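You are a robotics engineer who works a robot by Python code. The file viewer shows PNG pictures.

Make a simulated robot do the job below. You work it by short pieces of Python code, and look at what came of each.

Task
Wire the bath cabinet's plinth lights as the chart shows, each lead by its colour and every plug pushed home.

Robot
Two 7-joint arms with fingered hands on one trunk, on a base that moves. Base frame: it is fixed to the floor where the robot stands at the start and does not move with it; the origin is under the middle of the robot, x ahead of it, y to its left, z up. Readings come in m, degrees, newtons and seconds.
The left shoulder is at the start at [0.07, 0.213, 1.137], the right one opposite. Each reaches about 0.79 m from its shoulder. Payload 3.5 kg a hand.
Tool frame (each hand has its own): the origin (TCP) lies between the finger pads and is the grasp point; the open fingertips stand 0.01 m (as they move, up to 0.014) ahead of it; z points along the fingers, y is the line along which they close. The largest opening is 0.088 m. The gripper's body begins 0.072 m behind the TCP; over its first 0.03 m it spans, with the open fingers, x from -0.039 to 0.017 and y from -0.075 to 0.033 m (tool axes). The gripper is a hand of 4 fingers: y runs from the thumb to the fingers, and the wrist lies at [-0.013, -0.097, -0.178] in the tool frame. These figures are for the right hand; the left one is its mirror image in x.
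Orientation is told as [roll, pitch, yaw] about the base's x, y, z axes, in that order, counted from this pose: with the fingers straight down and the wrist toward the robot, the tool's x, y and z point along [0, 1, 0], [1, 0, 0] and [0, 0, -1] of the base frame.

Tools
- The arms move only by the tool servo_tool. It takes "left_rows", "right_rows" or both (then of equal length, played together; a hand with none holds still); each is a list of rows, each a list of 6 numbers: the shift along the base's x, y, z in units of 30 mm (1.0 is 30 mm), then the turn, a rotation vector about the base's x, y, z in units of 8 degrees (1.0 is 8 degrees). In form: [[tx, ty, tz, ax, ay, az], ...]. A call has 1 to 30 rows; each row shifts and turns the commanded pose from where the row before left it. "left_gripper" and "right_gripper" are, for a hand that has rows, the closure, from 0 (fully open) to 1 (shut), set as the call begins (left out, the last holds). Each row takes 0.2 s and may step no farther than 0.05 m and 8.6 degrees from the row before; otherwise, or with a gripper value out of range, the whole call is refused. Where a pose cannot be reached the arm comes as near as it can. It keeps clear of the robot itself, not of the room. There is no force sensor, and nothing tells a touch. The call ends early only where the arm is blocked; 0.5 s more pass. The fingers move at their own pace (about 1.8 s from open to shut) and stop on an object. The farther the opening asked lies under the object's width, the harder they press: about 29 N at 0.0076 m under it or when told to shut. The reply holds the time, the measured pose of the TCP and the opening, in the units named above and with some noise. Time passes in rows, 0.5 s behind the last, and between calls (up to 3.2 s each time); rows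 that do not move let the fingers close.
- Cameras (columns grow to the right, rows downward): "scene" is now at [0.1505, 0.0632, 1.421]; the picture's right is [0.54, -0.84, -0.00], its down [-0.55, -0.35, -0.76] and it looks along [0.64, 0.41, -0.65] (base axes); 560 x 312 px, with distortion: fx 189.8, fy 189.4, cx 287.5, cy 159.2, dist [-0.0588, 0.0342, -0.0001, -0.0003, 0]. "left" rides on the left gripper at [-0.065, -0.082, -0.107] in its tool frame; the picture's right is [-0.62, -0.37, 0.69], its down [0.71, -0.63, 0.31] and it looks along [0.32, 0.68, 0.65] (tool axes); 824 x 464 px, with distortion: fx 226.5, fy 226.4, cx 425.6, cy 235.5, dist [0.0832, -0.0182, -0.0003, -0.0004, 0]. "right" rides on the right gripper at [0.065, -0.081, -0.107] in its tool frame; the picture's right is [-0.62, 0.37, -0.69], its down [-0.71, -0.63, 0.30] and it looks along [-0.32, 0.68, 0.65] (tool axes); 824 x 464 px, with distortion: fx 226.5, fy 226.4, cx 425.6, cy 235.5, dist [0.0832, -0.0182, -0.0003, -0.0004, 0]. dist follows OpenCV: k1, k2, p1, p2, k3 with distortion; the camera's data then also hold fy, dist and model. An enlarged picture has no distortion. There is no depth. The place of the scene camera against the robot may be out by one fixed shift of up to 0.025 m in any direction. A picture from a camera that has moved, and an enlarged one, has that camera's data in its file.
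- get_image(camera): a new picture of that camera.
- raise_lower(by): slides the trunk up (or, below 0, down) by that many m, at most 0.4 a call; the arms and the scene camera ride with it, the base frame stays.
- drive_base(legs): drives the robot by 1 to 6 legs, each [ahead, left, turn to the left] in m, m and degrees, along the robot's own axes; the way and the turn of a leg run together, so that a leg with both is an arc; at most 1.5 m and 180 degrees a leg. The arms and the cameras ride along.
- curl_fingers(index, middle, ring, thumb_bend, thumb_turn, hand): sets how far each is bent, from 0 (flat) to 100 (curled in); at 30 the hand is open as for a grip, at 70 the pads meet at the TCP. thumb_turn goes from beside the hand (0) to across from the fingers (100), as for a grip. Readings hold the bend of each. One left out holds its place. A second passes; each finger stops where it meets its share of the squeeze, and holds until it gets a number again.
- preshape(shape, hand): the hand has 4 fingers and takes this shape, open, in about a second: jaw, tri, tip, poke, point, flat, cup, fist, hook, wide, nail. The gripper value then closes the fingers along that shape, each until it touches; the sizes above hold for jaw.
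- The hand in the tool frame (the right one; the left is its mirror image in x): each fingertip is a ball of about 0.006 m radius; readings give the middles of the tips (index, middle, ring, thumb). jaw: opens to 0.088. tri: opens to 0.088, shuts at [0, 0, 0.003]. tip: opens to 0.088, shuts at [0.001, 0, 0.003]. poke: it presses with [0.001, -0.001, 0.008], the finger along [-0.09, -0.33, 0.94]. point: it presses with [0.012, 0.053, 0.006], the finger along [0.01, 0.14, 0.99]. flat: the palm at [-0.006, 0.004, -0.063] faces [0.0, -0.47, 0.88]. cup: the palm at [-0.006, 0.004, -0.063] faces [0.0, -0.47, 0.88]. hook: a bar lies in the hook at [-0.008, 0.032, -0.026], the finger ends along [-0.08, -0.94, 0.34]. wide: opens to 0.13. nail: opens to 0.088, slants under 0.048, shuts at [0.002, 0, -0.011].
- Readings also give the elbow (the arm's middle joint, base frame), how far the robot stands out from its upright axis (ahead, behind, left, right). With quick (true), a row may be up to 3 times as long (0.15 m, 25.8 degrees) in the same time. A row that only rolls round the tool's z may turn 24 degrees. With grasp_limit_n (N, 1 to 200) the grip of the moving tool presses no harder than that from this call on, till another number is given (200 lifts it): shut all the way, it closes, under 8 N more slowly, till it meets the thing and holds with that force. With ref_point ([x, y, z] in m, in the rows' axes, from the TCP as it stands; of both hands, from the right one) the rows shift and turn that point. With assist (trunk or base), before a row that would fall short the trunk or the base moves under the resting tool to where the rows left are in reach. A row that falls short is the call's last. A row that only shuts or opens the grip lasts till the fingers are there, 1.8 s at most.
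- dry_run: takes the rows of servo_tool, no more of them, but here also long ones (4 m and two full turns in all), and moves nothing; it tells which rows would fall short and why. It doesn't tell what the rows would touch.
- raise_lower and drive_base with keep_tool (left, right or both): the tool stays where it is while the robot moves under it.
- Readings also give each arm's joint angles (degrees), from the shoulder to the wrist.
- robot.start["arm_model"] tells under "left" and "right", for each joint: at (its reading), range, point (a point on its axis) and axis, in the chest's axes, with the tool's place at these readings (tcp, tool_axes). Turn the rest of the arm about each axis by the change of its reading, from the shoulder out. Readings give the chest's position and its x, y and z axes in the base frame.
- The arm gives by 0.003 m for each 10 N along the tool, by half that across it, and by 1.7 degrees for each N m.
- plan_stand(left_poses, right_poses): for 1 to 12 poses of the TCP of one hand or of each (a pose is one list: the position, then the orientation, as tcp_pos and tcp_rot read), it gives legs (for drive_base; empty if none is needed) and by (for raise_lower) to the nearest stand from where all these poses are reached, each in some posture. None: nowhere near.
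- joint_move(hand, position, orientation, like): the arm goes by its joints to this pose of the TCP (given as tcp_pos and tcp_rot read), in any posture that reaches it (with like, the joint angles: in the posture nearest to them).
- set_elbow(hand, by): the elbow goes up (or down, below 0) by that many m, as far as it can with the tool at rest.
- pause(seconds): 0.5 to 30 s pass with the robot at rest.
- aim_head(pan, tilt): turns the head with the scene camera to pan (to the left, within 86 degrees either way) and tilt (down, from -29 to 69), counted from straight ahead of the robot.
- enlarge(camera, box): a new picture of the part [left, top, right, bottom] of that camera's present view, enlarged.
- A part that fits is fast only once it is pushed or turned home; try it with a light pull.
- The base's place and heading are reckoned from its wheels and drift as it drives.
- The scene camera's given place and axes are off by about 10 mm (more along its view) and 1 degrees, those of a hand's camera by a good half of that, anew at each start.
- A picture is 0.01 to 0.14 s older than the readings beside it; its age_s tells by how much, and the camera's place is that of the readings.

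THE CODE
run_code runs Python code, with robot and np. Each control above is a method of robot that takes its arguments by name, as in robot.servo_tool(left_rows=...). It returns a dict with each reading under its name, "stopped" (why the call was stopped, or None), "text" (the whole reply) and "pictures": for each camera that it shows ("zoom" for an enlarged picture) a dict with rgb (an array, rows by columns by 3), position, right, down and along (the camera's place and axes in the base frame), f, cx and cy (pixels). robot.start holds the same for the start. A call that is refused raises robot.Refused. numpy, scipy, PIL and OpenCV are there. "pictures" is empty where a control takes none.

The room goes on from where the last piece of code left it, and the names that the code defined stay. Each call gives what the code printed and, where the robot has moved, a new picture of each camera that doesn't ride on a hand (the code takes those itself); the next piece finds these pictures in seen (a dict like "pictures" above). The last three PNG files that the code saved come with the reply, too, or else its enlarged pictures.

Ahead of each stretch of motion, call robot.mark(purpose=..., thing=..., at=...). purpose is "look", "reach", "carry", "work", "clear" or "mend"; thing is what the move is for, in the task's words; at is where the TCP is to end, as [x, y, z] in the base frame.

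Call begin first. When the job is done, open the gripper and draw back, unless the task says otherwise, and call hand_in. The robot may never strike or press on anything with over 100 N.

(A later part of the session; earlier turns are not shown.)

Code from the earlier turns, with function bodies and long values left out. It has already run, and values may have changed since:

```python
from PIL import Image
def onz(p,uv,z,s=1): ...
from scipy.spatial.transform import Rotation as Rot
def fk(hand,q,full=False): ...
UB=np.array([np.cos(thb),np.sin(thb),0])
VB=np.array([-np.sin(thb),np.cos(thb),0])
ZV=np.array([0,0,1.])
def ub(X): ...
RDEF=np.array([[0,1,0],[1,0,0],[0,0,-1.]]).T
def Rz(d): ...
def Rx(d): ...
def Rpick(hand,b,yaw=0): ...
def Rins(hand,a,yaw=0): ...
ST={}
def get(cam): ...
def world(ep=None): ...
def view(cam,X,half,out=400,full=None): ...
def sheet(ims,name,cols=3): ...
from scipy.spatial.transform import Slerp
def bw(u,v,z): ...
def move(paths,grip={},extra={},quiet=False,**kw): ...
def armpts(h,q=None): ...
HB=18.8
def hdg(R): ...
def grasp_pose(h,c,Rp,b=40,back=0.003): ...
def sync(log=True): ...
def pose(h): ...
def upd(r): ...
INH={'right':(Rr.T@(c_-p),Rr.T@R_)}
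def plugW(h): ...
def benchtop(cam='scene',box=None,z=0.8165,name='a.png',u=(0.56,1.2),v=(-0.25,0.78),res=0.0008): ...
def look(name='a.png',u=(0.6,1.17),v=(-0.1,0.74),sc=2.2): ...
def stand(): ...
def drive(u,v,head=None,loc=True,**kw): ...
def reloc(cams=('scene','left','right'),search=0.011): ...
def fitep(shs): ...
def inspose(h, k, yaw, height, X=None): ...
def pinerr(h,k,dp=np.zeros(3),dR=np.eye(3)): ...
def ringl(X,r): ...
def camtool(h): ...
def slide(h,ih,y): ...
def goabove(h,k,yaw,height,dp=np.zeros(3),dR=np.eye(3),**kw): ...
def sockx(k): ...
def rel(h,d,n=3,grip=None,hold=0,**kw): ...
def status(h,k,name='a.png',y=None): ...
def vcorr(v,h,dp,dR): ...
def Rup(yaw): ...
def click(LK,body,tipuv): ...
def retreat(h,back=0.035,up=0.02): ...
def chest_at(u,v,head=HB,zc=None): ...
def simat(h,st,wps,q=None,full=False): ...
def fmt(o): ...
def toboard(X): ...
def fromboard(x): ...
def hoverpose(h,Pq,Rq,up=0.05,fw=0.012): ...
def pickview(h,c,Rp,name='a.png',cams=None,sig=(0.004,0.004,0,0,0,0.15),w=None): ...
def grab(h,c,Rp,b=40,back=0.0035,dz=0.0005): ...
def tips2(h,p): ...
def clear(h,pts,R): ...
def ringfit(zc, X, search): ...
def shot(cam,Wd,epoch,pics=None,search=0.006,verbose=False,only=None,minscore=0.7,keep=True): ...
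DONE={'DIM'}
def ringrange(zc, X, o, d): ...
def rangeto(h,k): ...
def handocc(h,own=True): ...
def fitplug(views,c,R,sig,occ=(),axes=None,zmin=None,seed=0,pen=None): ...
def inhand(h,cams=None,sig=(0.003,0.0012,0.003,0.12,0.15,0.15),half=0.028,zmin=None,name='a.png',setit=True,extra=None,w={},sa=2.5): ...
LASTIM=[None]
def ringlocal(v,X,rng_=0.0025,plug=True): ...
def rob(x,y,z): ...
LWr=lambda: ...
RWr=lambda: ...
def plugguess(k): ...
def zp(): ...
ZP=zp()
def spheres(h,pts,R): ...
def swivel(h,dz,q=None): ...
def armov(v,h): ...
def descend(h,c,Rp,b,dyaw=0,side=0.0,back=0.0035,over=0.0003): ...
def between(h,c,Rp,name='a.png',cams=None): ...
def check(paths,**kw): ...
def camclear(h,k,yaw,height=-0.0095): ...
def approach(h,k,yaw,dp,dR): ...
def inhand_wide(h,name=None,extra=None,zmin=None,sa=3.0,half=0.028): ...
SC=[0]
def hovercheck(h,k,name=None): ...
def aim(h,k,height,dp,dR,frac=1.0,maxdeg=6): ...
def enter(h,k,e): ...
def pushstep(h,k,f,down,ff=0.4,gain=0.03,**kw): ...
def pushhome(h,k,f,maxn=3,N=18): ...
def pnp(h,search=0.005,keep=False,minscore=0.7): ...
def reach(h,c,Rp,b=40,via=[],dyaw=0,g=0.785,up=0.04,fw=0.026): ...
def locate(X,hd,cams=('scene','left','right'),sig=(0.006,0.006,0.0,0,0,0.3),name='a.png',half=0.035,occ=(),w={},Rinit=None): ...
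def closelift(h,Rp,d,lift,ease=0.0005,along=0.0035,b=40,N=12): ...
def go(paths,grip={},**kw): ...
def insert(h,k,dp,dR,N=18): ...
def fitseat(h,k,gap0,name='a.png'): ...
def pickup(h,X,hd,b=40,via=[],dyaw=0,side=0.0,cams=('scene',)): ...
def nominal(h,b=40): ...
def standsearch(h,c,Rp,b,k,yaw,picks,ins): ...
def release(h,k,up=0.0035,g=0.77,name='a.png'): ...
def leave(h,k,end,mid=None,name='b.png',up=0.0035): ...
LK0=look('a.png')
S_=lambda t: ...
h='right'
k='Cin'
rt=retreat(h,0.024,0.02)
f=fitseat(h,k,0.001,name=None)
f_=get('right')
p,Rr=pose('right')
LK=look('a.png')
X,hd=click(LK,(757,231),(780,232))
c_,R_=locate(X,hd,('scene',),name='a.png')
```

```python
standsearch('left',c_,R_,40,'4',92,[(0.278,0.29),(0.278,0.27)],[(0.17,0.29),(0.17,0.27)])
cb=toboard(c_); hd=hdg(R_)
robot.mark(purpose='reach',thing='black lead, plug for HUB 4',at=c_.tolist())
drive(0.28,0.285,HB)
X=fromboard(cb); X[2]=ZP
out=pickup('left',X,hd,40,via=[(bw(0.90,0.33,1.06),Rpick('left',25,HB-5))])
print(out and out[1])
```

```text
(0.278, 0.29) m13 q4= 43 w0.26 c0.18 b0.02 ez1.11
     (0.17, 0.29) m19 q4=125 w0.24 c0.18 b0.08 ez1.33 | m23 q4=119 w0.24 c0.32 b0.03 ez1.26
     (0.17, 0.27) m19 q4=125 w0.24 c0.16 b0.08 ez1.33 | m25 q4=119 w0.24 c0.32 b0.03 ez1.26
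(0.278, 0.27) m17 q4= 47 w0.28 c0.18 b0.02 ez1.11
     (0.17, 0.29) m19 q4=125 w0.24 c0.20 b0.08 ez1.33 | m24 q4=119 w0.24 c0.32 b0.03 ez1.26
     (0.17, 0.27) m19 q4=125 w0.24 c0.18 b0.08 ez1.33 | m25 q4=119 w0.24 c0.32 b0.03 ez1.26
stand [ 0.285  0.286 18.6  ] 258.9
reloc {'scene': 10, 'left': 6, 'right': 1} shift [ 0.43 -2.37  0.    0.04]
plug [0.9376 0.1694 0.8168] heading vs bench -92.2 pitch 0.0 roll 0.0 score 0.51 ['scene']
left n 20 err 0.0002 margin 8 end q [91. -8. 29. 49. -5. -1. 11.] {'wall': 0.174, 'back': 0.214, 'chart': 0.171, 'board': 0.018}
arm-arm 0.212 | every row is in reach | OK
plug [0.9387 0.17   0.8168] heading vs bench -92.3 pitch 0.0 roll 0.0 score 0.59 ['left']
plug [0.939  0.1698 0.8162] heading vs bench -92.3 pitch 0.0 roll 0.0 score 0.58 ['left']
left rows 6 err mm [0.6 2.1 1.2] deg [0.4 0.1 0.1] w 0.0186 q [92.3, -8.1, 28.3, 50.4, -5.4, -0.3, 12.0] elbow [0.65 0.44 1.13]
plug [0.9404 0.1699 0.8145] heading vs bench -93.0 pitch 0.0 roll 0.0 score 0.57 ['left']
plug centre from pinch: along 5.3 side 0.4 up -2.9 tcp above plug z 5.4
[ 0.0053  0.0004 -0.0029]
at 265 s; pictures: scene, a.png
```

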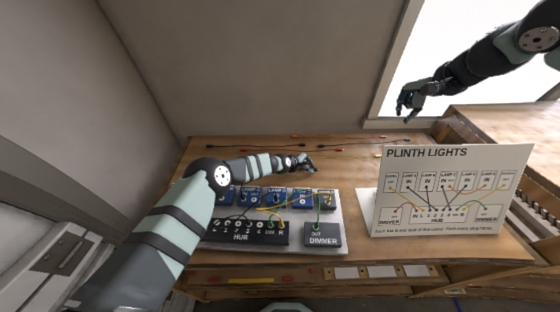

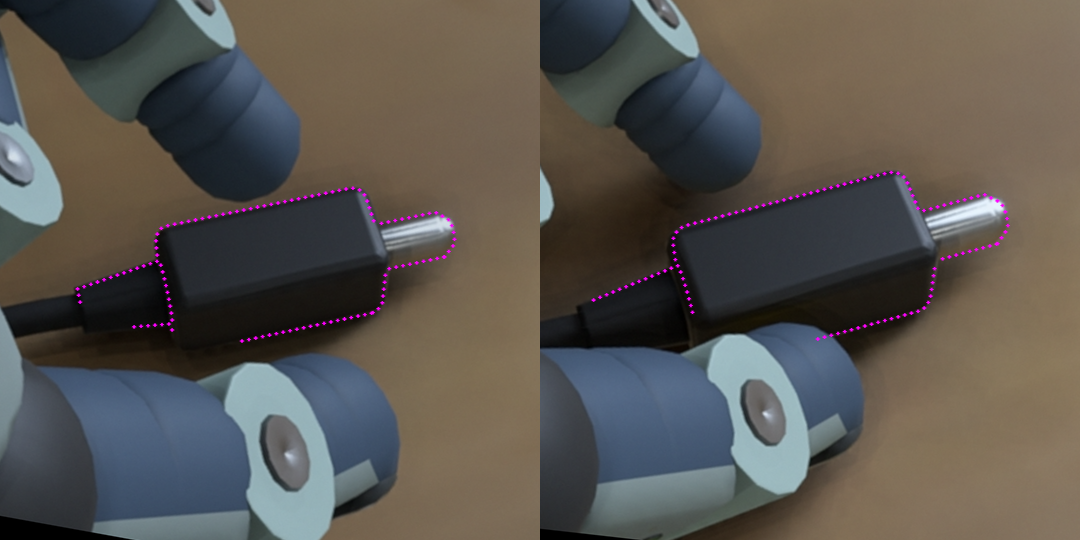

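```python
R3_,d=out; d=d.copy(); d[0]=0.004
nominal('left',40)
robot.mark(purpose='carry',thing='black lead, plug for HUB 4',at=inspose('left','4',92,0.03)[0].tolist())
ok=closelift('left',R3_,d,0.06*ZV+0.02*VB-0.005*UB,ease=-0.001); print(ok,ST['left_width'])
```

```text
left in hand c [-4.4 -0.2  8.2] a 50.3 ytilt -2.1 roll -3.4 up 1.3 along 4.6 score 0.68
True 0.0093
at 267 s; pictures: scene, a.png
```

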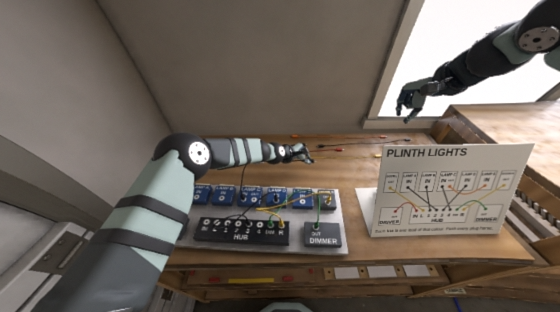

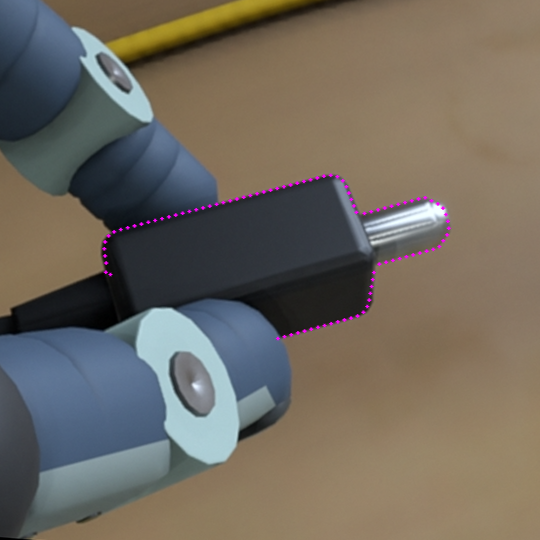

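```python
def tri(pa,pb,A=LK0,B=LK):
    best=None
    for z in np.arange(0.85,1.05,0.002):
        a=onz(A,pa,z,A['sc']); b=onz(B,pb,z,B['sc']); e=np.linalg.norm(a-b)
        if best is None or e<best[0]: best=(e,ub((a+b)/2))
    return best[1].round(3),round(best[0],3)
print('yellow tip',tri((538,385),(535,404)))
print('yellow R strand',tri((600,388),(590,412)),tri((640,412),(630,435)))
print('black curl',tri((348,445),(358,480)),tri((440,403),(445,430)))
print('socket 4',tri((558,459),(545,470)),ub(world()['4']))
Image.fromarray(np.zeros((8,8,3),np.uint8)).save('z.png')
```

```text
yellow tip (array([0.705, 0.375, 0.906]), np.float64(0.001))
yellow R strand (array([0.704, 0.335, 0.9  ]), np.float64(0.007)) (array([0.694, 0.308, 0.886]), np.float64(0.006))
black curl (array([0.644, 0.484, 0.92 ]), np.float64(0.003)) (array([0.678, 0.433, 0.92 ]), np.float64(0.002))
socket 4 (array([0.682, 0.368, 0.85 ]), np.float64(0.003)) [0.6763 0.3658 0.8588]
at 267 s; pictures: z.png
```

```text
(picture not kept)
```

```python
h='left'; k='4'; yaw=90
p,Rr=pose(h); Pi,Ri=inspose(h,k,yaw,0.03)
sl=Slerp([0,1],Rot.from_matrix([Rr,Ri])); S_=lambda t: sl(t).as_matrix()
go({h:[(bw(0.92,0.23,0.96),S_(0.15)),(bw(0.885,0.285,1.03),S_(0.45))]})
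drive(0.172,0.28,HB)
p,Rr=pose(h); Pi,Ri=inspose(h,k,yaw,0.03)
sl=Slerp([0,1],Rot.from_matrix([Rr,Ri])); 
path={h:[(Pi+0.10*ZV+0.0*UB-0.01*VB,S_(0.9)),(Pi+0.04*ZV-0.012*UB,Ri),(Pi,Ri,1.6)]}
if check(path):
    move(path)
    dp,dR,e=hovercheck(h,k,'a.png'); f_=get(h); Image.fromarray(f_['rgb']).resize((1236,696),Image.LANCZOS).save('b.png')
```

```text
left n 10 err 0.0001 margin 20 end q [139.   1.  15.  96. -18.   5. -27.] {'wall': 0.261, 'back': 0.22, 'chart': 0.199, 'board': 0.09}
arm-arm 0.257 | every row is in reach | OK
stand [ 0.173  0.281 19.   ] 271.2
reloc {'scene': 8, 'left': 0, 'right': 1} shift [-2.28  1.69  0.    0.11]
left n 15 err 0.0002 margin 14 end q [ 129.    9.   -2.  124.  -49.   29. -128.] {'wall': 0.216, 'back': 0.399, 'chart': 0.258, 'board': 0.077}
arm-arm 0.289 | every row is in reach | OK
left rows 15 err mm [ 1.4  0.6 -0.1] deg [-0.   0.1  0.1] w 0.0093 q [129.2, 8.9, -1.3, 124.9, -48.8, 29.2, -128.2] elbow [0.48 0.54 1.3 ]
pnp 3 [ 0.5 -1.3  0.9] ring 0.86 [ 0. -0.  0.] 1.016
left in hand c [-5.3 -0.   7.8] a 51.4 ytilt 0.3 roll -2.3 up 2.1 along 5.1 score 0.72
4 pin tip - socket (u,v,z) mm [ 0.2 -2.5 30.3] tilt [-1.2 -2.5]
at 276 s; pictures: scene, a.png, b.png
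```

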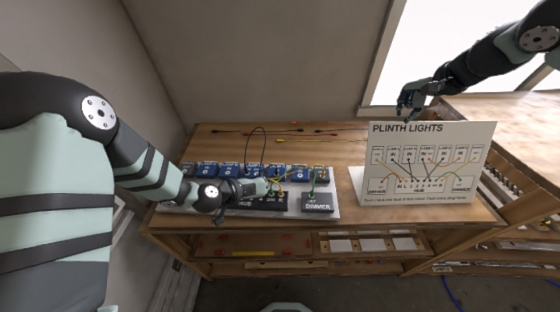

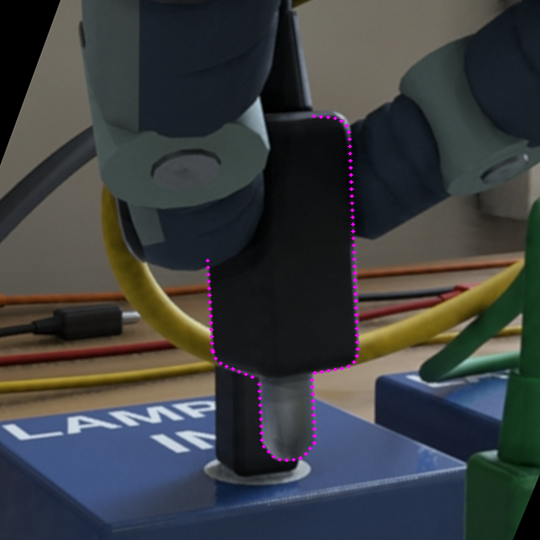

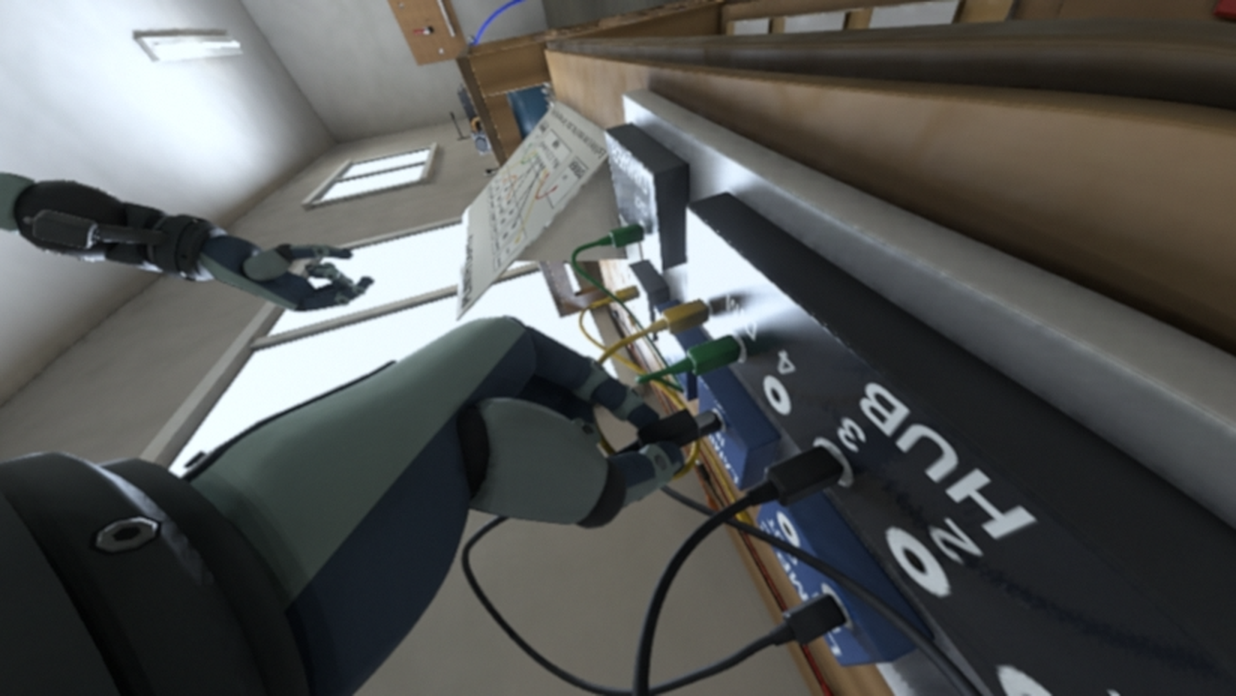

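```python
f=insert('left','4',dp,dR); print(f and {a:f[a] for a in('gap','lean','score')},ST['left_width'])
```

```text
pnp 3 [ 0.3 -1.6  1.6] ring 0.83 [-0.  -0.1  0. ] 1.012
left in hand c [-4.4 -0.4  8.6] a 52.2 ytilt -3.6 roll -3.3 up 0.9 along 4.9 score 0.71
4 pin tip - socket (u,v,z) mm [0.9 3.  5.3] tilt [-1.2  3.3]
pnp 3 [-0.1 -1.6  0.6] 4 gap 7.6 mm lean [-1.4 -4. ] tcp [-3.3 -2.4 27.6] inh [-3.9 -0.9  6.7] score 0.67 ring 0.80 [-0.  -0.1  0. ] 1.008
  step [ 0.9  3.2 -5.8]
pnp 3 [ 0.6 -1.7  2.3] 4 gap 5.3 mm lean [-0.4 -2.5] tcp [-3.1 -0.9 24.4] inh [-3.1 -0.1  6.2] score 0.66 ring 0.78 [ 0. -0.  0.] 1.008
  step [ 0.4  2.4 -3.5]
pnp 2 [ 0.1 -1.4  1.7] 4 gap 0.9 mm lean [2.3 0.6] tcp [-1.2  0.6 20.4] inh [-4.   0.2  5.8] score 0.68 ring 0.76 [-0.1 -0.6  0.2] 1.0
  step [-0.9  0.7 -3. ]
pnp 2 [ 0.2 -1.3  0.8] 4 gap 0.5 mm lean [2.  0.6] tcp [-2.   0.9 19.6] inh [-3.3  0.5  6. ] score 0.69 ring 0.76 [-0.1 -0.4  0.2] 1.004
{'gap': np.float64(0.0004996947433123511), 'lean': array([0.0287, 0.0214, 0.    ]), 'score': 0.69} 0.0081
at 280 s; pictures: scene, a.png
```

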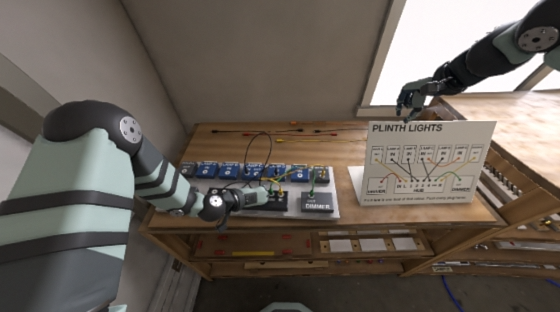

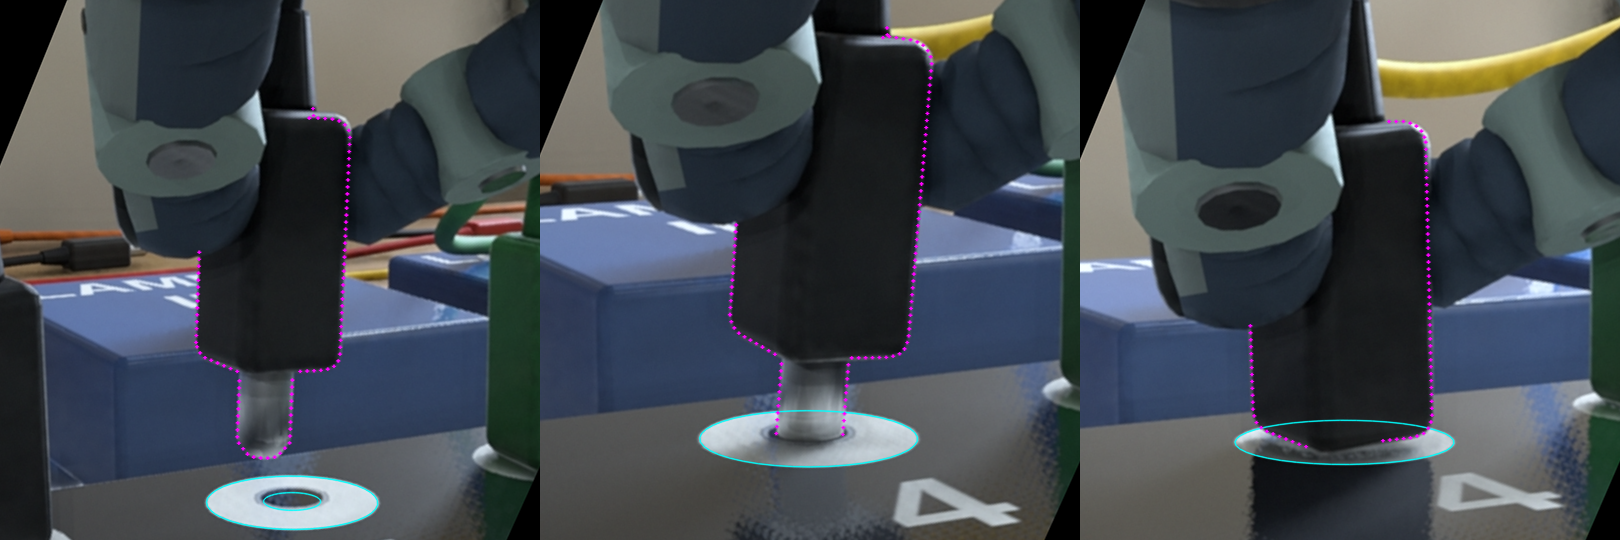

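```python
INHs=dict(INH)
c_=plugguess('yel2'); R_=Rz(HB+90)
Pq,Rq=grasp_pose('right',c_,R_,40); nominal('right',40); qs={}
for st in [(0.285,0.36,HB),(0.285,0.36,HB+10),(0.285,0.36,HB+20),(0.285,0.40,HB+10),(0.285,0.40,HB+20),(0.285,0.44,HB+20),(0.285,0.44,HB+10),(0.285,0.30,HB+10)]:
    o=simat('right',st,[(Pq+[0,0,0.13],Rq),(Pq,Rq),(Pq+[0,0,0.1],Rq)]); print(st,fmt(o[1:2])); qs[st]=o[-1]['q']
q0=qs[(0.285,0.40,HB+20)]
for st in [(0.285,0.37,HB),(0.285,0.42,HB),(0.285,0.47,HB),(0.285,0.40,HB+10),(0.285,0.40,HB+20),(0.285,0.44,HB+20),(0.26,0.44,HB+20)]:
    for yaw in (70,87):
        o2=simat('right',st,[inspose('right','doorL',yaw,0.08),inspose('right','doorL',yaw,-0.015)],q0); print('doorL',st,yaw,fmt(o2))
INH.update(INHs)
Image.fromarray(np.zeros((8,8,3),np.uint8)).save('z.png')
```

```text
(0.285, 0.36, 18.8) m22 q4= 24 w0.51 c0.08 b0.02 ez1.06
(0.285, 0.36, 28.8) m51 q4= 53 w0.51 c0.05 b0.02 ez1.09
(0.285, 0.36, 38.8) m66 q4= 68 w0.51 c0.03 b0.02 ez1.11
(0.285, 0.4, 28.8) m51 q4= 53 w0.51 c0.06 b0.02 ez1.09
(0.285, 0.4, 38.8) m65 q4= 67 w0.51 c0.05 b0.02 ez1.11
(0.285, 0.44, 38.8) m63 q4= 65 w0.50 c0.07 b0.02 ez1.11
(0.285, 0.44, 28.8) m50 q4= 52 w0.51 c0.08 b0.02 ez1.09
(0.285, 0.3, 28.8) m45 q4= 49 w0.51 c0.03 b0.02 ez1.09
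doorL (0.285, 0.37, 18.8) 70 FAIL50 q4= 74 w0.09 c-0.05 b0.10 ez1.03 | FAIL48 q4= 67 w0.09 c0.25 b0.02 ez1.00
doorL (0.285, 0.37, 18.8) 87 FAIL16 q4= 69 w0.10 c-0.05 b0.11 ez1.08 | FAIL15 q4= 63 w0.10 c0.25 b0.02 ez1.01
doorL (0.285, 0.42, 18.8) 70 FAIL11 q4= 76 w0.09 c-0.05 b0.10 ez1.03 | FAIL8 q4= 67 w0.09 c0.29 b0.02 ez1.01
doorL (0.285, 0.42, 18.8) 87 m 1 q4= 78 w0.10 c-0.05 b0.11 ez1.21 | m 1 q4= 73 w0.10 c0.30 b0.02 ez1.13
doorL (0.285, 0.47, 18.8) 70 m 1 q4= 78 w0.09 c-0.00 b0.11 ez1.18 | m 1 q4= 75 w0.09 c0.35 b0.02 ez1.12
doorL (0.285, 0.47, 18.8) 87 m 6 q4= 92 w0.10 c-0.00 b0.11 ez1.26 | m 1 q4= 87 w0.10 c0.36 b0.02 ez1.20
doorL (0.285, 0.4, 28.8) 70 m 1 q4= 65 w0.09 c0.01 b0.11 ez1.13 | m 1 q4= 63 w0.09 c0.32 b0.02 ez1.09
doorL (0.285, 0.4, 28.8) 87 m 3 q4= 84 w0.10 c0.00 b0.11 ez1.25 | m 1 q4= 78 w0.10 c0.34 b0.02 ez1.18
doorL (0.285, 0.4, 38.8) 70 m 1 q4= 80 w0.09 c0.06 b0.11 ez1.25 | m 1 q4= 73 w0.09 c0.34 b0.02 ez1.17
doorL (0.285, 0.4, 38.8) 87 m14 q4= 94 w0.10 c0.06 b0.11 ez1.27 | m 9 q4= 89 w0.10 c0.34 b0.02 ez1.21
doorL (0.285, 0.44, 38.8) 70 m 7 q4= 92 w0.09 c0.10 b0.11 ez1.27 | m 2 q4= 86 w0.09 c0.37 b0.02 ez1.20
doorL (0.285, 0.44, 38.8) 87 m20 q4=104 w0.10 c0.10 b0.11 ez1.28 | m16 q4= 99 w0.10 c0.36 b0.02 ez1.22
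doorL (0.26, 0.44, 38.8) 70 m 9 q4= 89 w0.09 c0.11 b0.11 ez1.27 | m 4 q4= 83 w0.09 c0.39 b0.02 ez1.20
doorL (0.26, 0.44, 38.8) 87 m22 q4=100 w0.10 c0.10 b0.11 ez1.27 | m18 q4= 95 w0.10 c0.37 b0.02 ez1.21
at 280 s; pictures: z.png
```

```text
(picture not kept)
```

```python
S1=(0.285,0.44,HB+20)
def robp(x,y,z,st=None):
    s_=stand() if st is None else st; return np.r_[bw(s_[0],s_[1],0)[:2]+Rz(s_[2])[:2,:2]@[x,y],z]
def armat(h,q,st):
    ch=chest_at(*st); P,R,pts,_=fk(h,q,True); return np.vstack([pts@ch[1].T+ch[0],ch[1]@P+ch[0]]),ch[1]@R
def armarm(qL,qR,st):
    a=spheres('left',*armat('left',qL,st)); b=spheres('right',*armat('right',qR,st))
    return (np.linalg.norm(a[0][:,None]-b[0][None],axis=2)-a[1][:,None]-b[1][None]).min()
nominal('right',40)
oR=simat('right',S1,[(Pq+[0,0,0.13],Rq),(Pq,Rq),(bw(0.99,0.55,0.9),Rq),inspose('right','doorL',87,0.12),inspose('right','doorL',87,-0.015)])
print(fmt(oR))
p,Rr=pose('left'); rt=retreat('left',0.028,0.02); hd0=stand()[2]; st0=tuple(stand())
res=[]
for (x,y,z) in [(0.40,0.10,1.30),(0.35,0.10,1.25),(0.42,0.15,1.35),(0.30,0.12,1.15),(0.28,0.15,1.0),(0.22,0.18,0.9),(0.45,0.08,1.38)]:
    for name,R in [('down',Rpick('left',0,hd0-30)),('fwd45',Rz(hd0-20)@Ry(-45)@RDEF),('fwd80',Rz(hd0-20)@Ry(-80)@RDEF),('ins',Rins('left',50,hd0-90))]:
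        o=simat('left',st0,[rt,(rt[0]+[0,0,0.10],rt[1]),(robp(x,y,z),R)])[-1]
        if o['err']>0.002: print((x,y,z),name,'FAIL'); continue
        pts,Rt=armat('left',o['q'],S1); cl=clear('left',pts,Rt)
        print((x,y,z),name,'m%.0f'%o['m'],o['q'].round(),'wall %.3f board %.2f'%(cl['wall'],cl['board']),'elbow',ub(pts[3]).round(2),'arm-arm',np.round([armarm(o['q'],r['q'],S1) for r in oR],2))
INH.update(INHs)
Image.fromarray(np.zeros((8,8,3),np.uint8)).save('z.png')
```

```text
m62 q4= 77 w0.44 c0.08 b0.15 ez1.17 | m63 q4= 65 w0.50 c0.07 b0.02 ez1.11 | m55 q4= 71 w0.27 c0.07 b0.02 ez1.15 | m19 q4=105 w0.10 c0.17 b0.10 ez1.32 | m11 q4= 99 w0.10 c0.37 b0.02 ez1.23
Traceback (most recent call last):
  File "code141", line 15, in <module>
    for name,R in [('down',Rpick('left',0,hd0-30)),('fwd45',Rz(hd0-20)@Ry(-45)@RDEF),('fwd80',Rz(hd0-20)@Ry(-80)@RDEF),('ins',Rins('left',50,hd0-90))]:
                                                                       ^^
NameError: name 'Ry' is not defined
at 280 s; pictures: none, as the robot has not moved
```

```python
Ry=lambda a: Rot.from_euler('y',a,degrees=True).as_matrix()
for (x,y,z) in [(0.40,0.10,1.30),(0.35,0.10,1.25),(0.42,0.15,1.35),(0.30,0.12,1.15),(0.28,0.15,1.0),(0.22,0.18,0.9),(0.45,0.08,1.38)]:
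    for name,R in [('down',Rpick('left',0,hd0-30)),('fwd45',Rz(hd0-20)@Ry(-45)@RDEF),('fwd80',Rz(hd0-20)@Ry(-80)@RDEF),('ins',Rins('left',50,hd0-90))]:
        o=simat('left',st0,[rt,(rt[0]+[0,0,0.10],rt[1]),(robp(x,y,z),R)])[-1]
        if o['err']>0.002: print((x,y,z),name,'FAIL'); continue
        pts,Rt=armat('left',o['q'],S1); cl=clear('left',pts,Rt)
        print((x,y,z),name,'m%.0f'%o['m'],o['q'].round(),'wall %.3f board %.2f'%(cl['wall'],cl['board']),'elbow',ub(pts[3]).round(2),'arm-arm',np.round([armarm(o['q'],r['q'],S1) for r in oR],2))
INH.update(INHs); print(robot.start['arm_model']['left'])
Image.fromarray(np.zeros((8,8,3),np.uint8)).save('z.png')
```

```text
(0.4, 0.1, 1.3) down FAIL
(0.4, 0.1, 1.3) fwd45 FAIL
(0.4, 0.1, 1.3) fwd80 FAIL
(0.4, 0.1, 1.3) ins FAIL
(0.35, 0.1, 1.25) down FAIL
(0.35, 0.1, 1.25) fwd45 FAIL
(0.35, 0.1, 1.25) fwd80 FAIL
(0.35, 0.1, 1.25) ins FAIL
(0.42, 0.15, 1.35) down FAIL
(0.42, 0.15, 1.35) fwd45 FAIL
(0.42, 0.15, 1.35) fwd80 FAIL
(0.42, 0.15, 1.35) ins FAIL
(0.3, 0.12, 1.15) down FAIL
(0.3, 0.12, 1.15) fwd45 FAIL
(0.3, 0.12, 1.15) fwd80 FAIL
(0.3, 0.12, 1.15) ins FAIL
(0.28, 0.15, 1.0) down FAIL
(0.28, 0.15, 1.0) fwd45 FAIL
(0.28, 0.15, 1.0) fwd80 FAIL
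(0.28, 0.15, 1.0) ins FAIL
(0.22, 0.18, 0.9) down FAIL
(0.22, 0.18, 0.9) fwd45 FAIL
(0.22, 0.18, 0.9) fwd80 FAIL
(0.22, 0.18, 0.9) ins FAIL
(0.45, 0.08, 1.38) down FAIL
(0.45, 0.08, 1.38) fwd45 FAIL
(0.45, 0.08, 1.38) fwd80 FAIL
(0.45, 0.08, 1.38) ins FAIL
{'at': [164.46, -12.98, -64.72, 116.08, -59.71, -25.86, -11.94], 'range': [[-66.0, 170.0], [-23.0, 147.0], [-147.0, 147.0], [2.0, 144.0], [-84.0, 84.0], [-115.0, 115.0], [-172.0, 172.0]], 'point': [[0.0671, 0.1446, 0.0004], [0.0671, 0.2121, 0.0005], [0.09, 0.1922, 0.0836], [0.1569, 0.1711, 0.2801], [0.237, 0.3738, 0.2305], [0.3009, 0.3803, 0.1974], [0.3342, 0.3803, 0.1536]], 'axis': [[0.0, -1.0, -0.0007], [-0.9641, -0.0002, 0.2655], [-0.2587, 0.2252, -0.9393], [-0.8463, 0.4158, 0.3328], [0.4371, 0.1851, 0.8802], [0.164, -0.9786, 0.1243], [-0.6051, -0.0003, 0.7961]], 'slides': [False, False, False, False, False, False, False], 'tcp': [0.3985, 0.3678, 0.02], 'tool_axes': [[0.0007, 1.0, 0.0009], [1.0, -0.0007, 0.0042], [0.0042, 0.0009, -1.0]]}
at 280 s; pictures: z.png
```

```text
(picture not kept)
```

```python
o=simat('left',st0,[rt,(rt[0]+[0,0,0.10],rt[1]),(rt[0]+[0,0,0.19]+0.03*UB,Rins('left',25,HB-55))]); print(fmt(o)); q1=o[-1]['q']
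res=[]
for x in (0.45,0.52,0.6):
  for y in (-0.02,0.05,0.12):
    for z in (1.15,1.25,1.33):
      for name,R in [('down',Rpick('left',0,hd0-25)),('fwd45',Rz(hd0-25)@Ry(-45)@RDEF),('sup40',Rpick('left',40,hd0-20))]:
        o=simat('left',st0,[(robp(x,y,z),R)],q1)[-1]
        if o['err']>0.002: continue
        pts,Rt=armat('left',o['q'],S1); cl=clear('left',pts,Rt); aa=min(armarm(o['q'],r['q'],S1) for r in oR)
        res.append((min(cl['wall'],aa),(x,y,z),name,'m%.0f'%o['m'],o['q'].round(),'wall %.3f'%cl['wall'],'elbow',ub(pts[3]).round(2),'aa %.3f'%aa))
for r in sorted(res,key=lambda r:-r[0])[:14]: print(*r[1:])
print(len(res))
Image.fromarray(np.zeros((8,8,3),np.uint8)).save('z.png')
```

```text
m15 q4=129 w0.20 c0.33 b0.04 ez1.28 | m 9 q4=135 w0.21 c0.33 b0.07 ez1.37 | m 1 q4=117 w0.24 c0.34 b0.16 ez1.42
(0.52, -0.02, 1.33) down m10 [160.  -9.  30.  53.  16. -68. -11.] wall 0.097 elbow [0.41 0.65 1.4 ] aa 0.121
(0.6, -0.02, 1.25) down m10 [146. -13.  15.  47.  -9. -60.   4.] wall 0.094 elbow [0.47 0.66 1.36] aa 0.109
(0.45, -0.02, 1.33) down m1 [169.  -2.  47.  69.  39. -61. -22.] wall 0.089 elbow [0.36 0.66 1.43] aa 0.092
(0.6, -0.02, 1.15) down m9 [148. -14.  14.  68.  -9. -40.   4.] wall 0.097 elbow [0.47 0.65 1.37] aa 0.071
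(0.52, -0.02, 1.25) down m6 [164.  -6.  28.  75.   6. -50.  -3.] wall 0.095 elbow [0.39 0.66 1.41] aa 0.071
(0.52, 0.05, 1.33) down m7 [163.  -0.  28.  62.  18. -65. -19.] wall 0.065 elbow [0.38 0.69 1.42] aa 0.159
(0.6, -0.02, 1.33) fwd45 m4 [166.   1.  27.  89.   2.   4.  -6.] wall 0.064 elbow [0.37 0.69 1.42] aa 0.089
(0.52, 0.05, 1.25) down m4 [166.   2.  25.  82.   8. -49. -11.] wall 0.057 elbow [0.37 0.69 1.42] aa 0.095
(0.6, 0.05, 1.33) down m15 [138.  -8.  16.  18.  -7. -83.  -3.] wall 0.053 elbow [0.5  0.69 1.34] aa 0.097
(0.6, 0.05, 1.15) down m16 [151.  -7.   9.  76. -12. -37.  -2.] wall 0.051 elbow [0.45 0.68 1.38] aa 0.085
(0.6, 0.05, 1.25) down m18 [150.  -5.  11.  57. -12. -56.  -0.] wall 0.049 elbow [0.45 0.69 1.38] aa 0.144
(0.6, -0.02, 1.25) fwd45 m4 [166.  -9.  16. 100.  -9.  19.   1.] wall 0.097 elbow [0.39 0.65 1.41] aa 0.041
(0.45, 0.05, 1.33) down m1 [169.   9.  49.  74.  51. -57. -36.] wall 0.040 elbow [0.34 0.71 1.43] aa 0.140
(0.45, -0.02, 1.25) down m1 [169.   4.  47.  90.  31. -45. -12.] wall 0.063 elbow [0.35 0.69 1.43] aa 0.038
78
at 280 s; pictures: z.png
```

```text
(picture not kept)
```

```python
LTr=lambda:(robp(0.58,0.0,1.25),Rpick('left',0,stand()[2]-25))
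rt=retreat('left',0.028,0.02)
leave('left','4',LTr(),mid=[(rt[0]+[0,0,0.075]-0.005*UB,rt[1]),(rt[0]+[0,0,0.19]+0.04*UB-0.02*VB,Rins('left',25,HB-55))])
LK=look('a.png'); print(ST['left_joint angles'],clear('left',*armat('left',np.array(ST['left_joint angles']),S1)))
```

```text
pnp 2 [-0.  -1.4  0.9] 4 gap 0.4 mm lean [ 1.2 -1. ] tcp [-2.7  1.4 16.2] inh [-0.4  1.7  4.3] score 0.69 ring 0.74 [-0.1 -0.6  0.1] 1.0
left n 19 err 0.0002 margin 3 end q [153. -10.  15.  58. -11. -56.   4.] {'wall': 0.208, 'back': 0.398, 'chart': 0.314, 'board': 0.033}
arm-arm 0.21 | every row is in reach | OK
[153.6, -8.3, 19.5, 59.7, -1.4, -55.5, -3.2] {'wall': np.float64(0.08477117150788388), 'back': np.float64(0.32526811195110106), 'chart': np.float64(0.6202317913013794), 'board': np.float64(0.3758432509103967)}
at 286 s; pictures: scene, b.png, a.png
```

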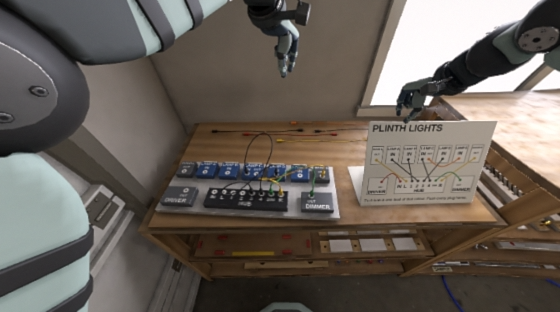

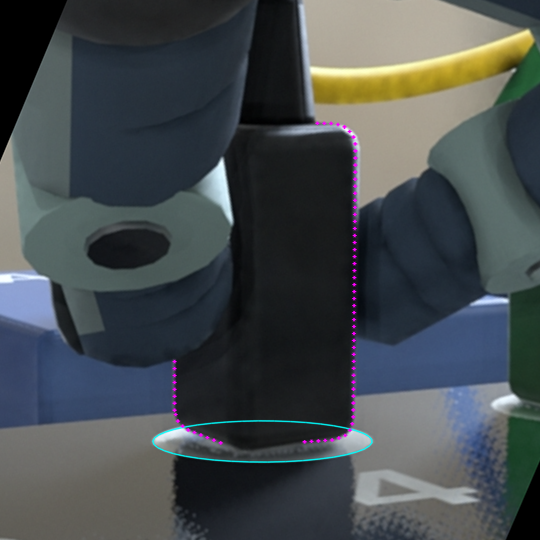

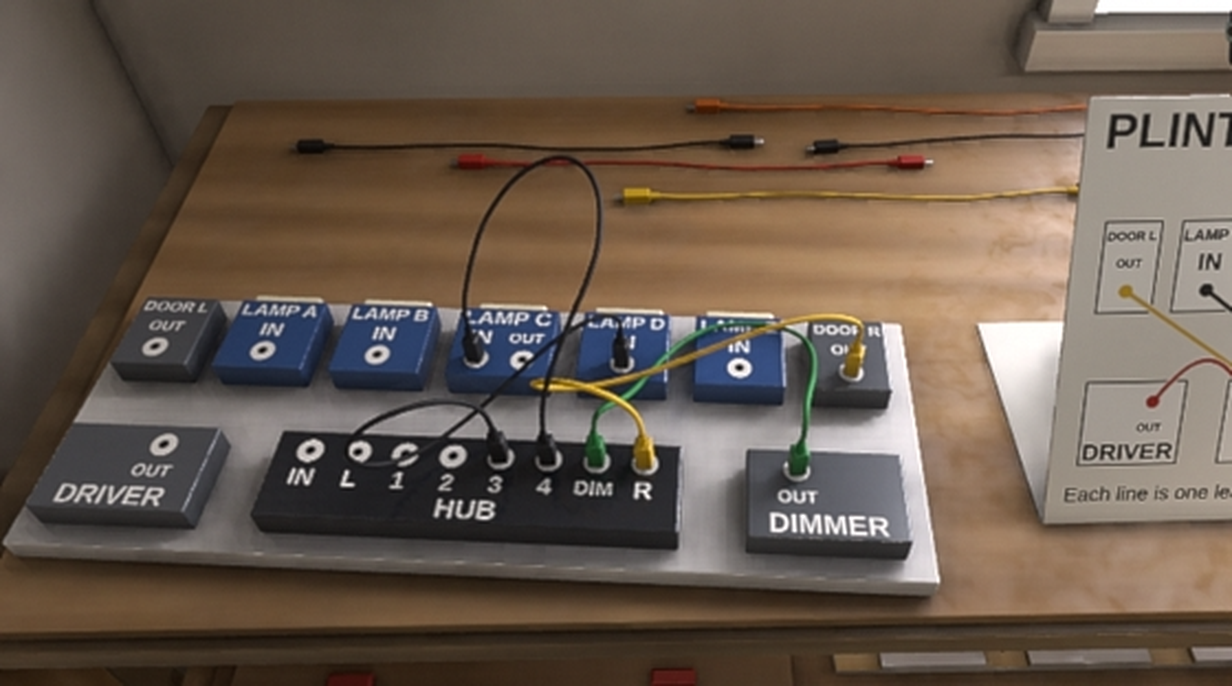

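```python
X,hd=click(LK,(636,195),(613,197)); c_,R_=locate(X,HB+90,('scene',),name=None)
cb=toboard(c_); hd=hdg(R_)
robot.mark(purpose='reach',thing='yellow lead, plug for DOOR L OUT',at=c_.tolist())
drive(0.268,0.44,HB+20)
print(clear('left',armpts('left'),pose('left')[1]))
X=fromboard(cb); X[2]=ZP
out=pickup('right',X,hd,40)
print(out and out[1])
```

```text
plug [1.0042 0.3197 0.8168] heading vs bench 92.1 pitch 0.0 roll 0.0 score 0.55 ['scene']
stand [ 0.267  0.442 38.9  ] 288.3
reloc {'scene': 9, 'left': 7, 'right': 4} shift [ 2.24  0.2   0.   -0.02]
{'wall': np.float64(0.08649049557541227), 'back': np.float64(0.3385990673652055), 'chart': np.float64(0.6194497714485266), 'board': np.float64(0.38472295903649056)}
plug [1.0085 0.3151 0.8168] heading vs bench 87.5 pitch 0.0 roll 0.0 score 0.51 ['scene']
right n 15 err 0.0001 margin 20 end q [ 85.  54.  57.  61.   1. -12. -27.] {'wall': 0.441, 'back': 0.148, 'chart': 0.066, 'board': 0.018}
arm-arm 0.216 | every row is in reach | OK
plug [1.0049 0.3144 0.8168] heading vs bench 91.6 pitch 0.0 roll 0.0 score 0.45 ['right']
plug [1.0071 0.3151 0.8137] heading vs bench 92.4 pitch 0.0 roll 0.0 score 0.45 ['right']
None
at 292 s; pictures: scene, a.png
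```

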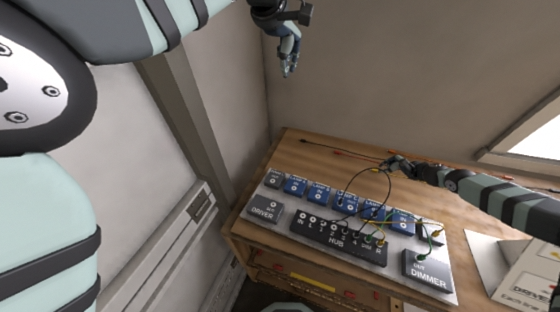

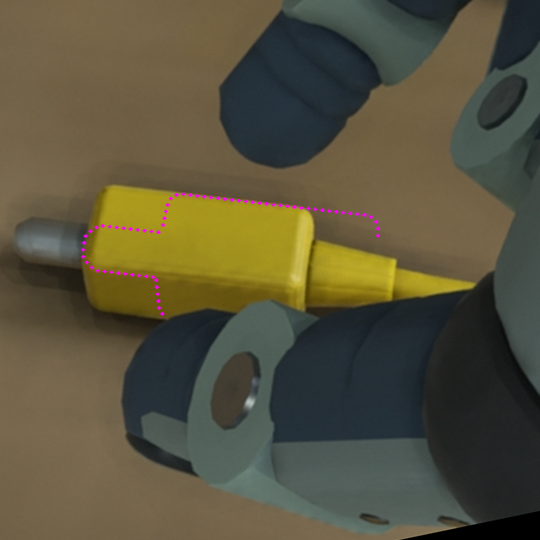

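```python
c0=bw(1.005,0.324,ZP); c1,R1_=pickview('right',c0,Rz(HB+92),cams=('right',),name=None,sig=(0.005,0.005,0,0,0,0.1))
c2,R2_=pickview('right',c1,R1_,cams=('right',),name='a.png',sig=(0.003,0.003,0.003,0,0,0.05)); ims=[LASTIM[0]]
if SC[0]>0.5:
    cm=(c1+c2)/2; descend('right',cm,R2_,40); c3,R3_,d=between('right',cm,R2_); ims.append(LASTIM[0])
sheet(ims,'a.png',len(ims))
```

```text
plug [1.0048 0.3227 0.8168] heading vs bench 92.1 pitch 0.0 roll 0.0 score 0.71 ['right']
plug [1.0053 0.3229 0.816 ] heading vs bench 92.2 pitch 0.0 roll 0.0 score 0.72 ['right']
right rows 6 err mm [ 0.2 -1.6  0.8] deg [ 0.2 -0.  -0.3] w 0.017 q [84.9, 52.8, 56.2, 58.9, -0.1, -17.3, -28.9] elbow [0.66 0.12 1.11]
plug [1.0051 0.3226 0.8155] heading vs bench 92.1 pitch 0.0 roll 0.0 score 0.71 ['right']
plug centre from pinch: along 4.9 side -0.4 up -1.4 tcp above plug z 4.9
at 294 s; pictures: scene, a.png
```

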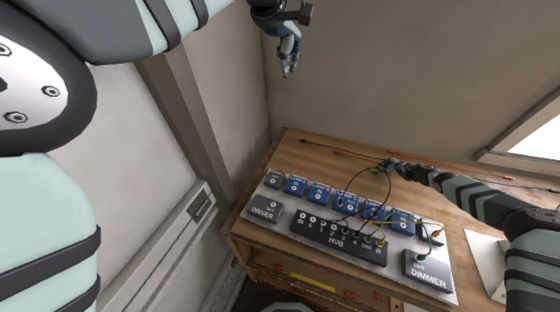

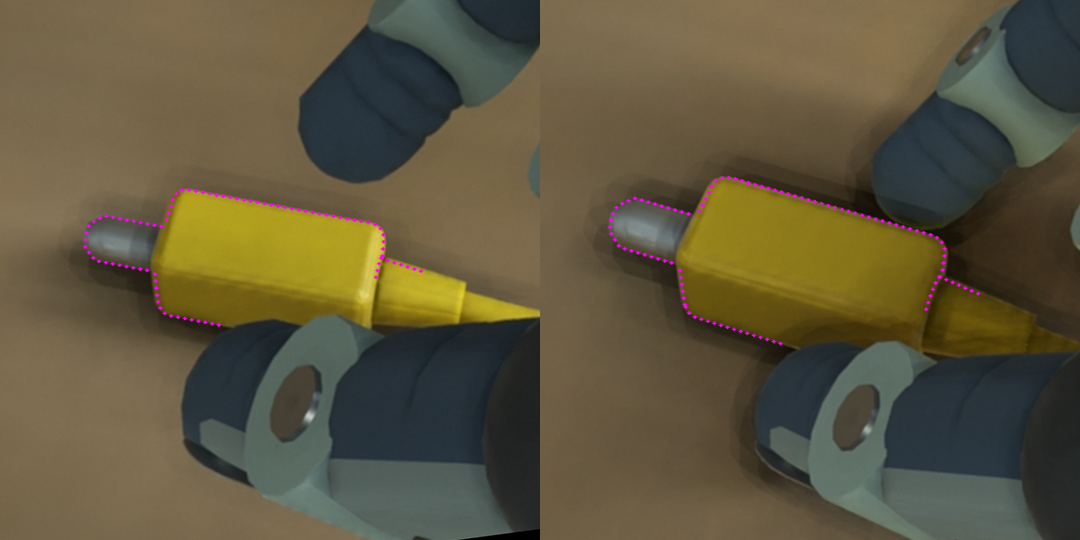

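```python
nominal('right',40)
robot.mark(purpose='carry',thing='yellow lead, plug for DOOR L OUT',at=inspose('right','doorL',87,0.03)[0].tolist())
ok=closelift('right',R3_,d,0.04*ZV+0.04*VB-0.004*UB,ease=-0.0009); print(ok,ST['right_width'])
for yaw in (80,87,95): print(camclear('right','doorL',yaw))
```

```text
right in hand c [ 1.9 -0.1  9. ] a 49.8 ytilt -1.8 roll -4.3 up -0.8 along 3.2 score 0.70
True 0.0059
yaw 80 cam (board) [-0.094  0.204  0.038] clear 0.021 plugs 0.203
yaw 87 cam (board) [-0.085  0.187  0.038] clear 0.022 plugs 0.184
yaw 95 cam (board) [-0.072  0.169  0.038] clear 0.028 plugs 0.164
at 296 s; pictures: scene, a.png
```

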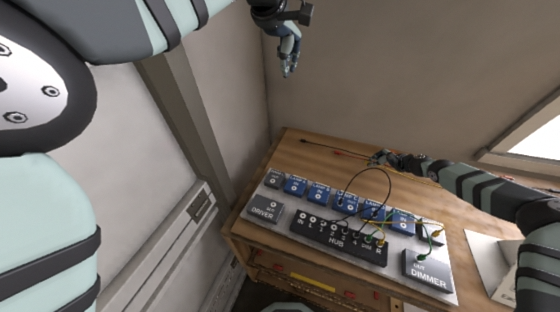

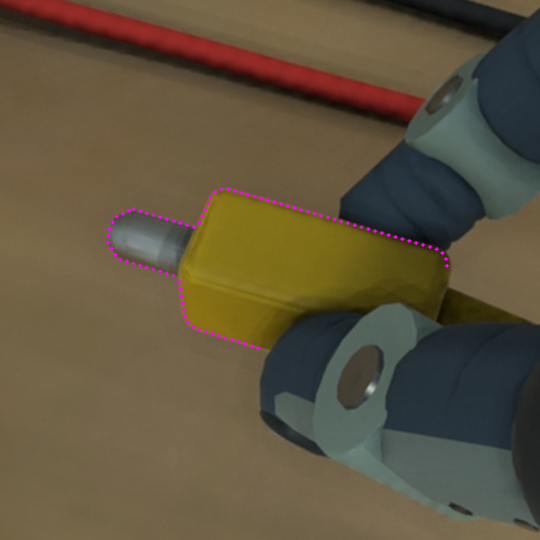

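```python
h='right'; k='doorL'; yaw=88
p,Rr=pose(h); Pi,Ri=inspose(h,k,yaw,0.03)
sl=Slerp([0,1],Rot.from_matrix([Rr,Ri])); S_=lambda t: sl(t).as_matrix()
path={h:[(bw(0.96,0.53,0.885),S_(0.12)),(bw(0.90,0.645,0.96),S_(0.5)),(Pi+0.075*ZV+0.02*UB,S_(0.95)),(Pi,Ri,1.6)]}
if check(path):
    move(path)
    dp,dR,e=hovercheck(h,k,'a.png')
```

```text
right n 27 err 0.0001 margin 14 end q [120.  -9.  43. 101.  29.  39. -68.] {'wall': 0.097, 'back': 0.156, 'chart': 0.1, 'board': 0.057}
arm-arm 0.115 | every row is in reach | OK
right rows 27 err mm [1.8 1.7 2.9] deg [-0.2  0.3  0.1] w 0.0059 q [120.4, -7.7, 43.7, 101.6, 28.3, 39.0, -69.4] elbow [0.63 0.4  1.27]
pnp 3 [ 1.1 -2.5 -0.6] ring 0.83 [-0. -0. -0.] 1.02
right in hand c [2.9 0.2 8.9] a 52.8 ytilt 2.8 roll -1.5 up -0.3 along 3.9 score 0.65
doorL pin tip - socket (u,v,z) mm [ 0.5  0.4 31.6] tilt [-3.1  4.5]
at 303 s; pictures: scene, a.png
```

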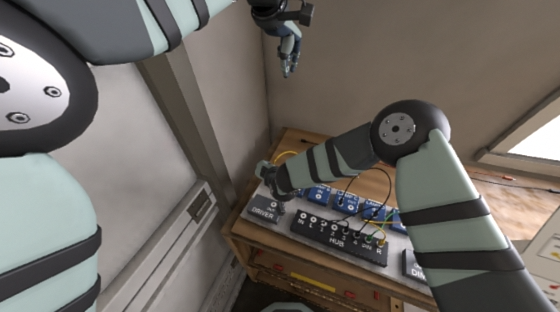

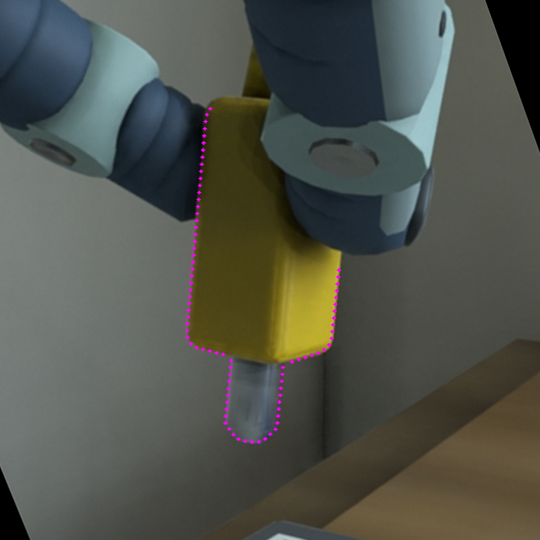

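```python
f=insert('right','doorL',dp,dR); print(f and {a:f[a] for a in('gap','lean','score')},ST['right_width'])
```

```text
pnp 3 [ 0.8 -2.1  0.2] ring 0.77 [-0. -0. -0.] 1.016
right in hand c [3.3 0.1 8.4] a 53.7 ytilt 2.3 roll -1.4 up 0.3 along 3.9 score 0.65
doorL pin tip - socket (u,v,z) mm [-1.  -2.   2.5] tilt [-1.6  1. ]
pnp 3 [ 2.2 -2.5  0.6] doorL gap 7.9 mm lean [-0.2 -0. ] tcp [-4.1  0.7 27.1] inh [ 2.5 -0.4  7.2] score 0.71 ring 0.79 [-0.   0.  -0.1] 1.016
  step [ 0.  -1.2 -6.1]
pnp 3 [ 1.4 -2.1 -0.5] doorL gap 5.8 mm lean [ 1.7 -1.3] tcp [-3.2  0.1 24.4] inh [ 2.2 -0.4  6.6] score 0.70 ring 0.76 [ 0. -0. -0.] 1.016
  step [-0.8 -0.4 -4. ]
pnp 2 [ 1.7 -1.6  0.1] doorL gap 1.8 mm lean [0.4 0.3] tcp [-4.4  0.4 19.8] inh [ 1.4 -0.1  6.8] score 0.79 ring 0.72 [-0.1  0.  -0.1] 1.016
  step [-0.2 -1.3 -3. ]
pnp 2 [ 1.  -3.3 -0.3] doorL gap 0.9 mm lean [-0.4 -0.8] tcp [-4.8 -0.2 18.9] inh [1.2 0.2 7. ] score 0.79 ring 0.72 [ 0.  -0.1 -0.3] 1.016
{'gap': np.float64(0.0008522177246381712), 'lean': array([-0.0017, -0.0159,  0.    ]), 'score': 0.79} 0.0054
at 307 s; pictures: scene, a.png
```

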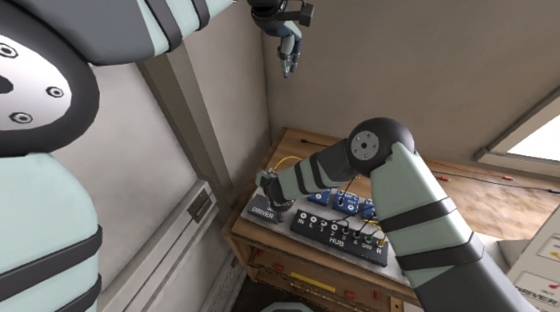

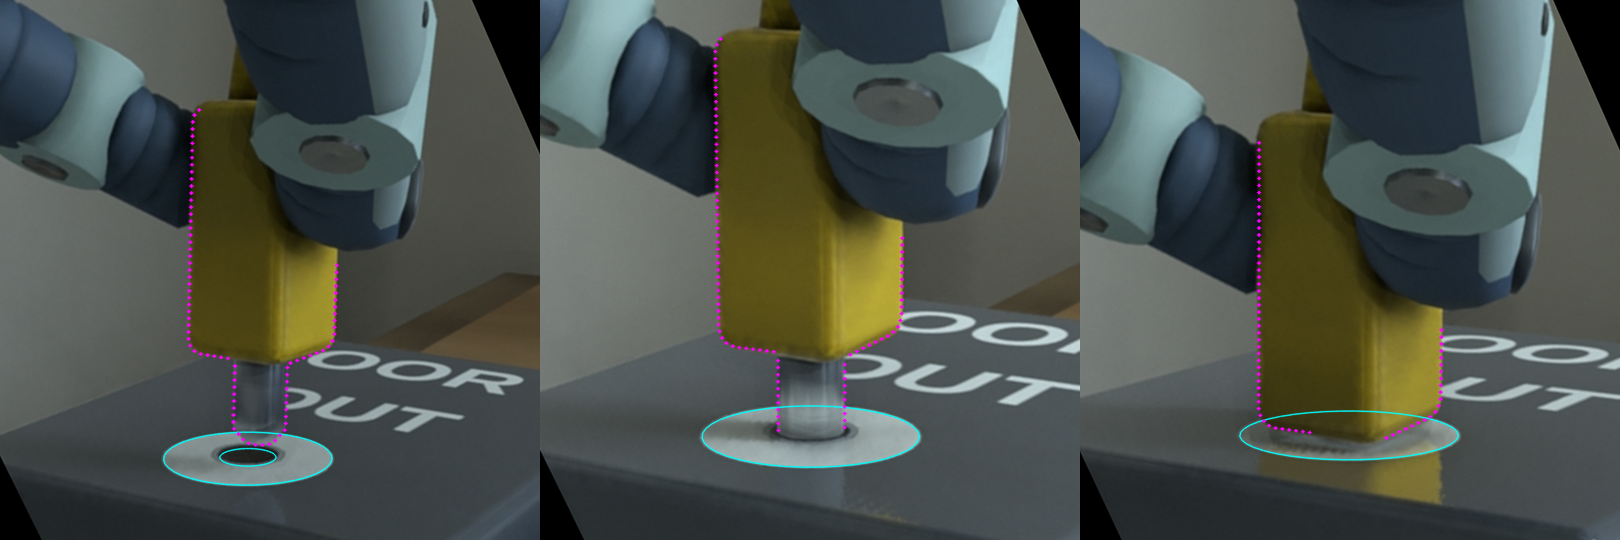

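```python
f=pushstep('right','doorL',f,0.002,ff=0.2,gain=0.015); X=world()['doorL']
sheet([f['im'],view('right',X+[0,0,0.002],0.011,540)],'a.png',2)
```

```text
step [ 0.  -0.2 -2. ]
pnp 2 [ 2.5 -2.9  0.2] doorL gap 0.4 mm lean [0.4 0.2] tcp [-4.8  0.1 17.6] inh [0.5 0.2 6.5] score 0.79 ring 0.70 [-0.   0.  -0.2] 1.016
at 308 s; pictures: scene, a.png
```

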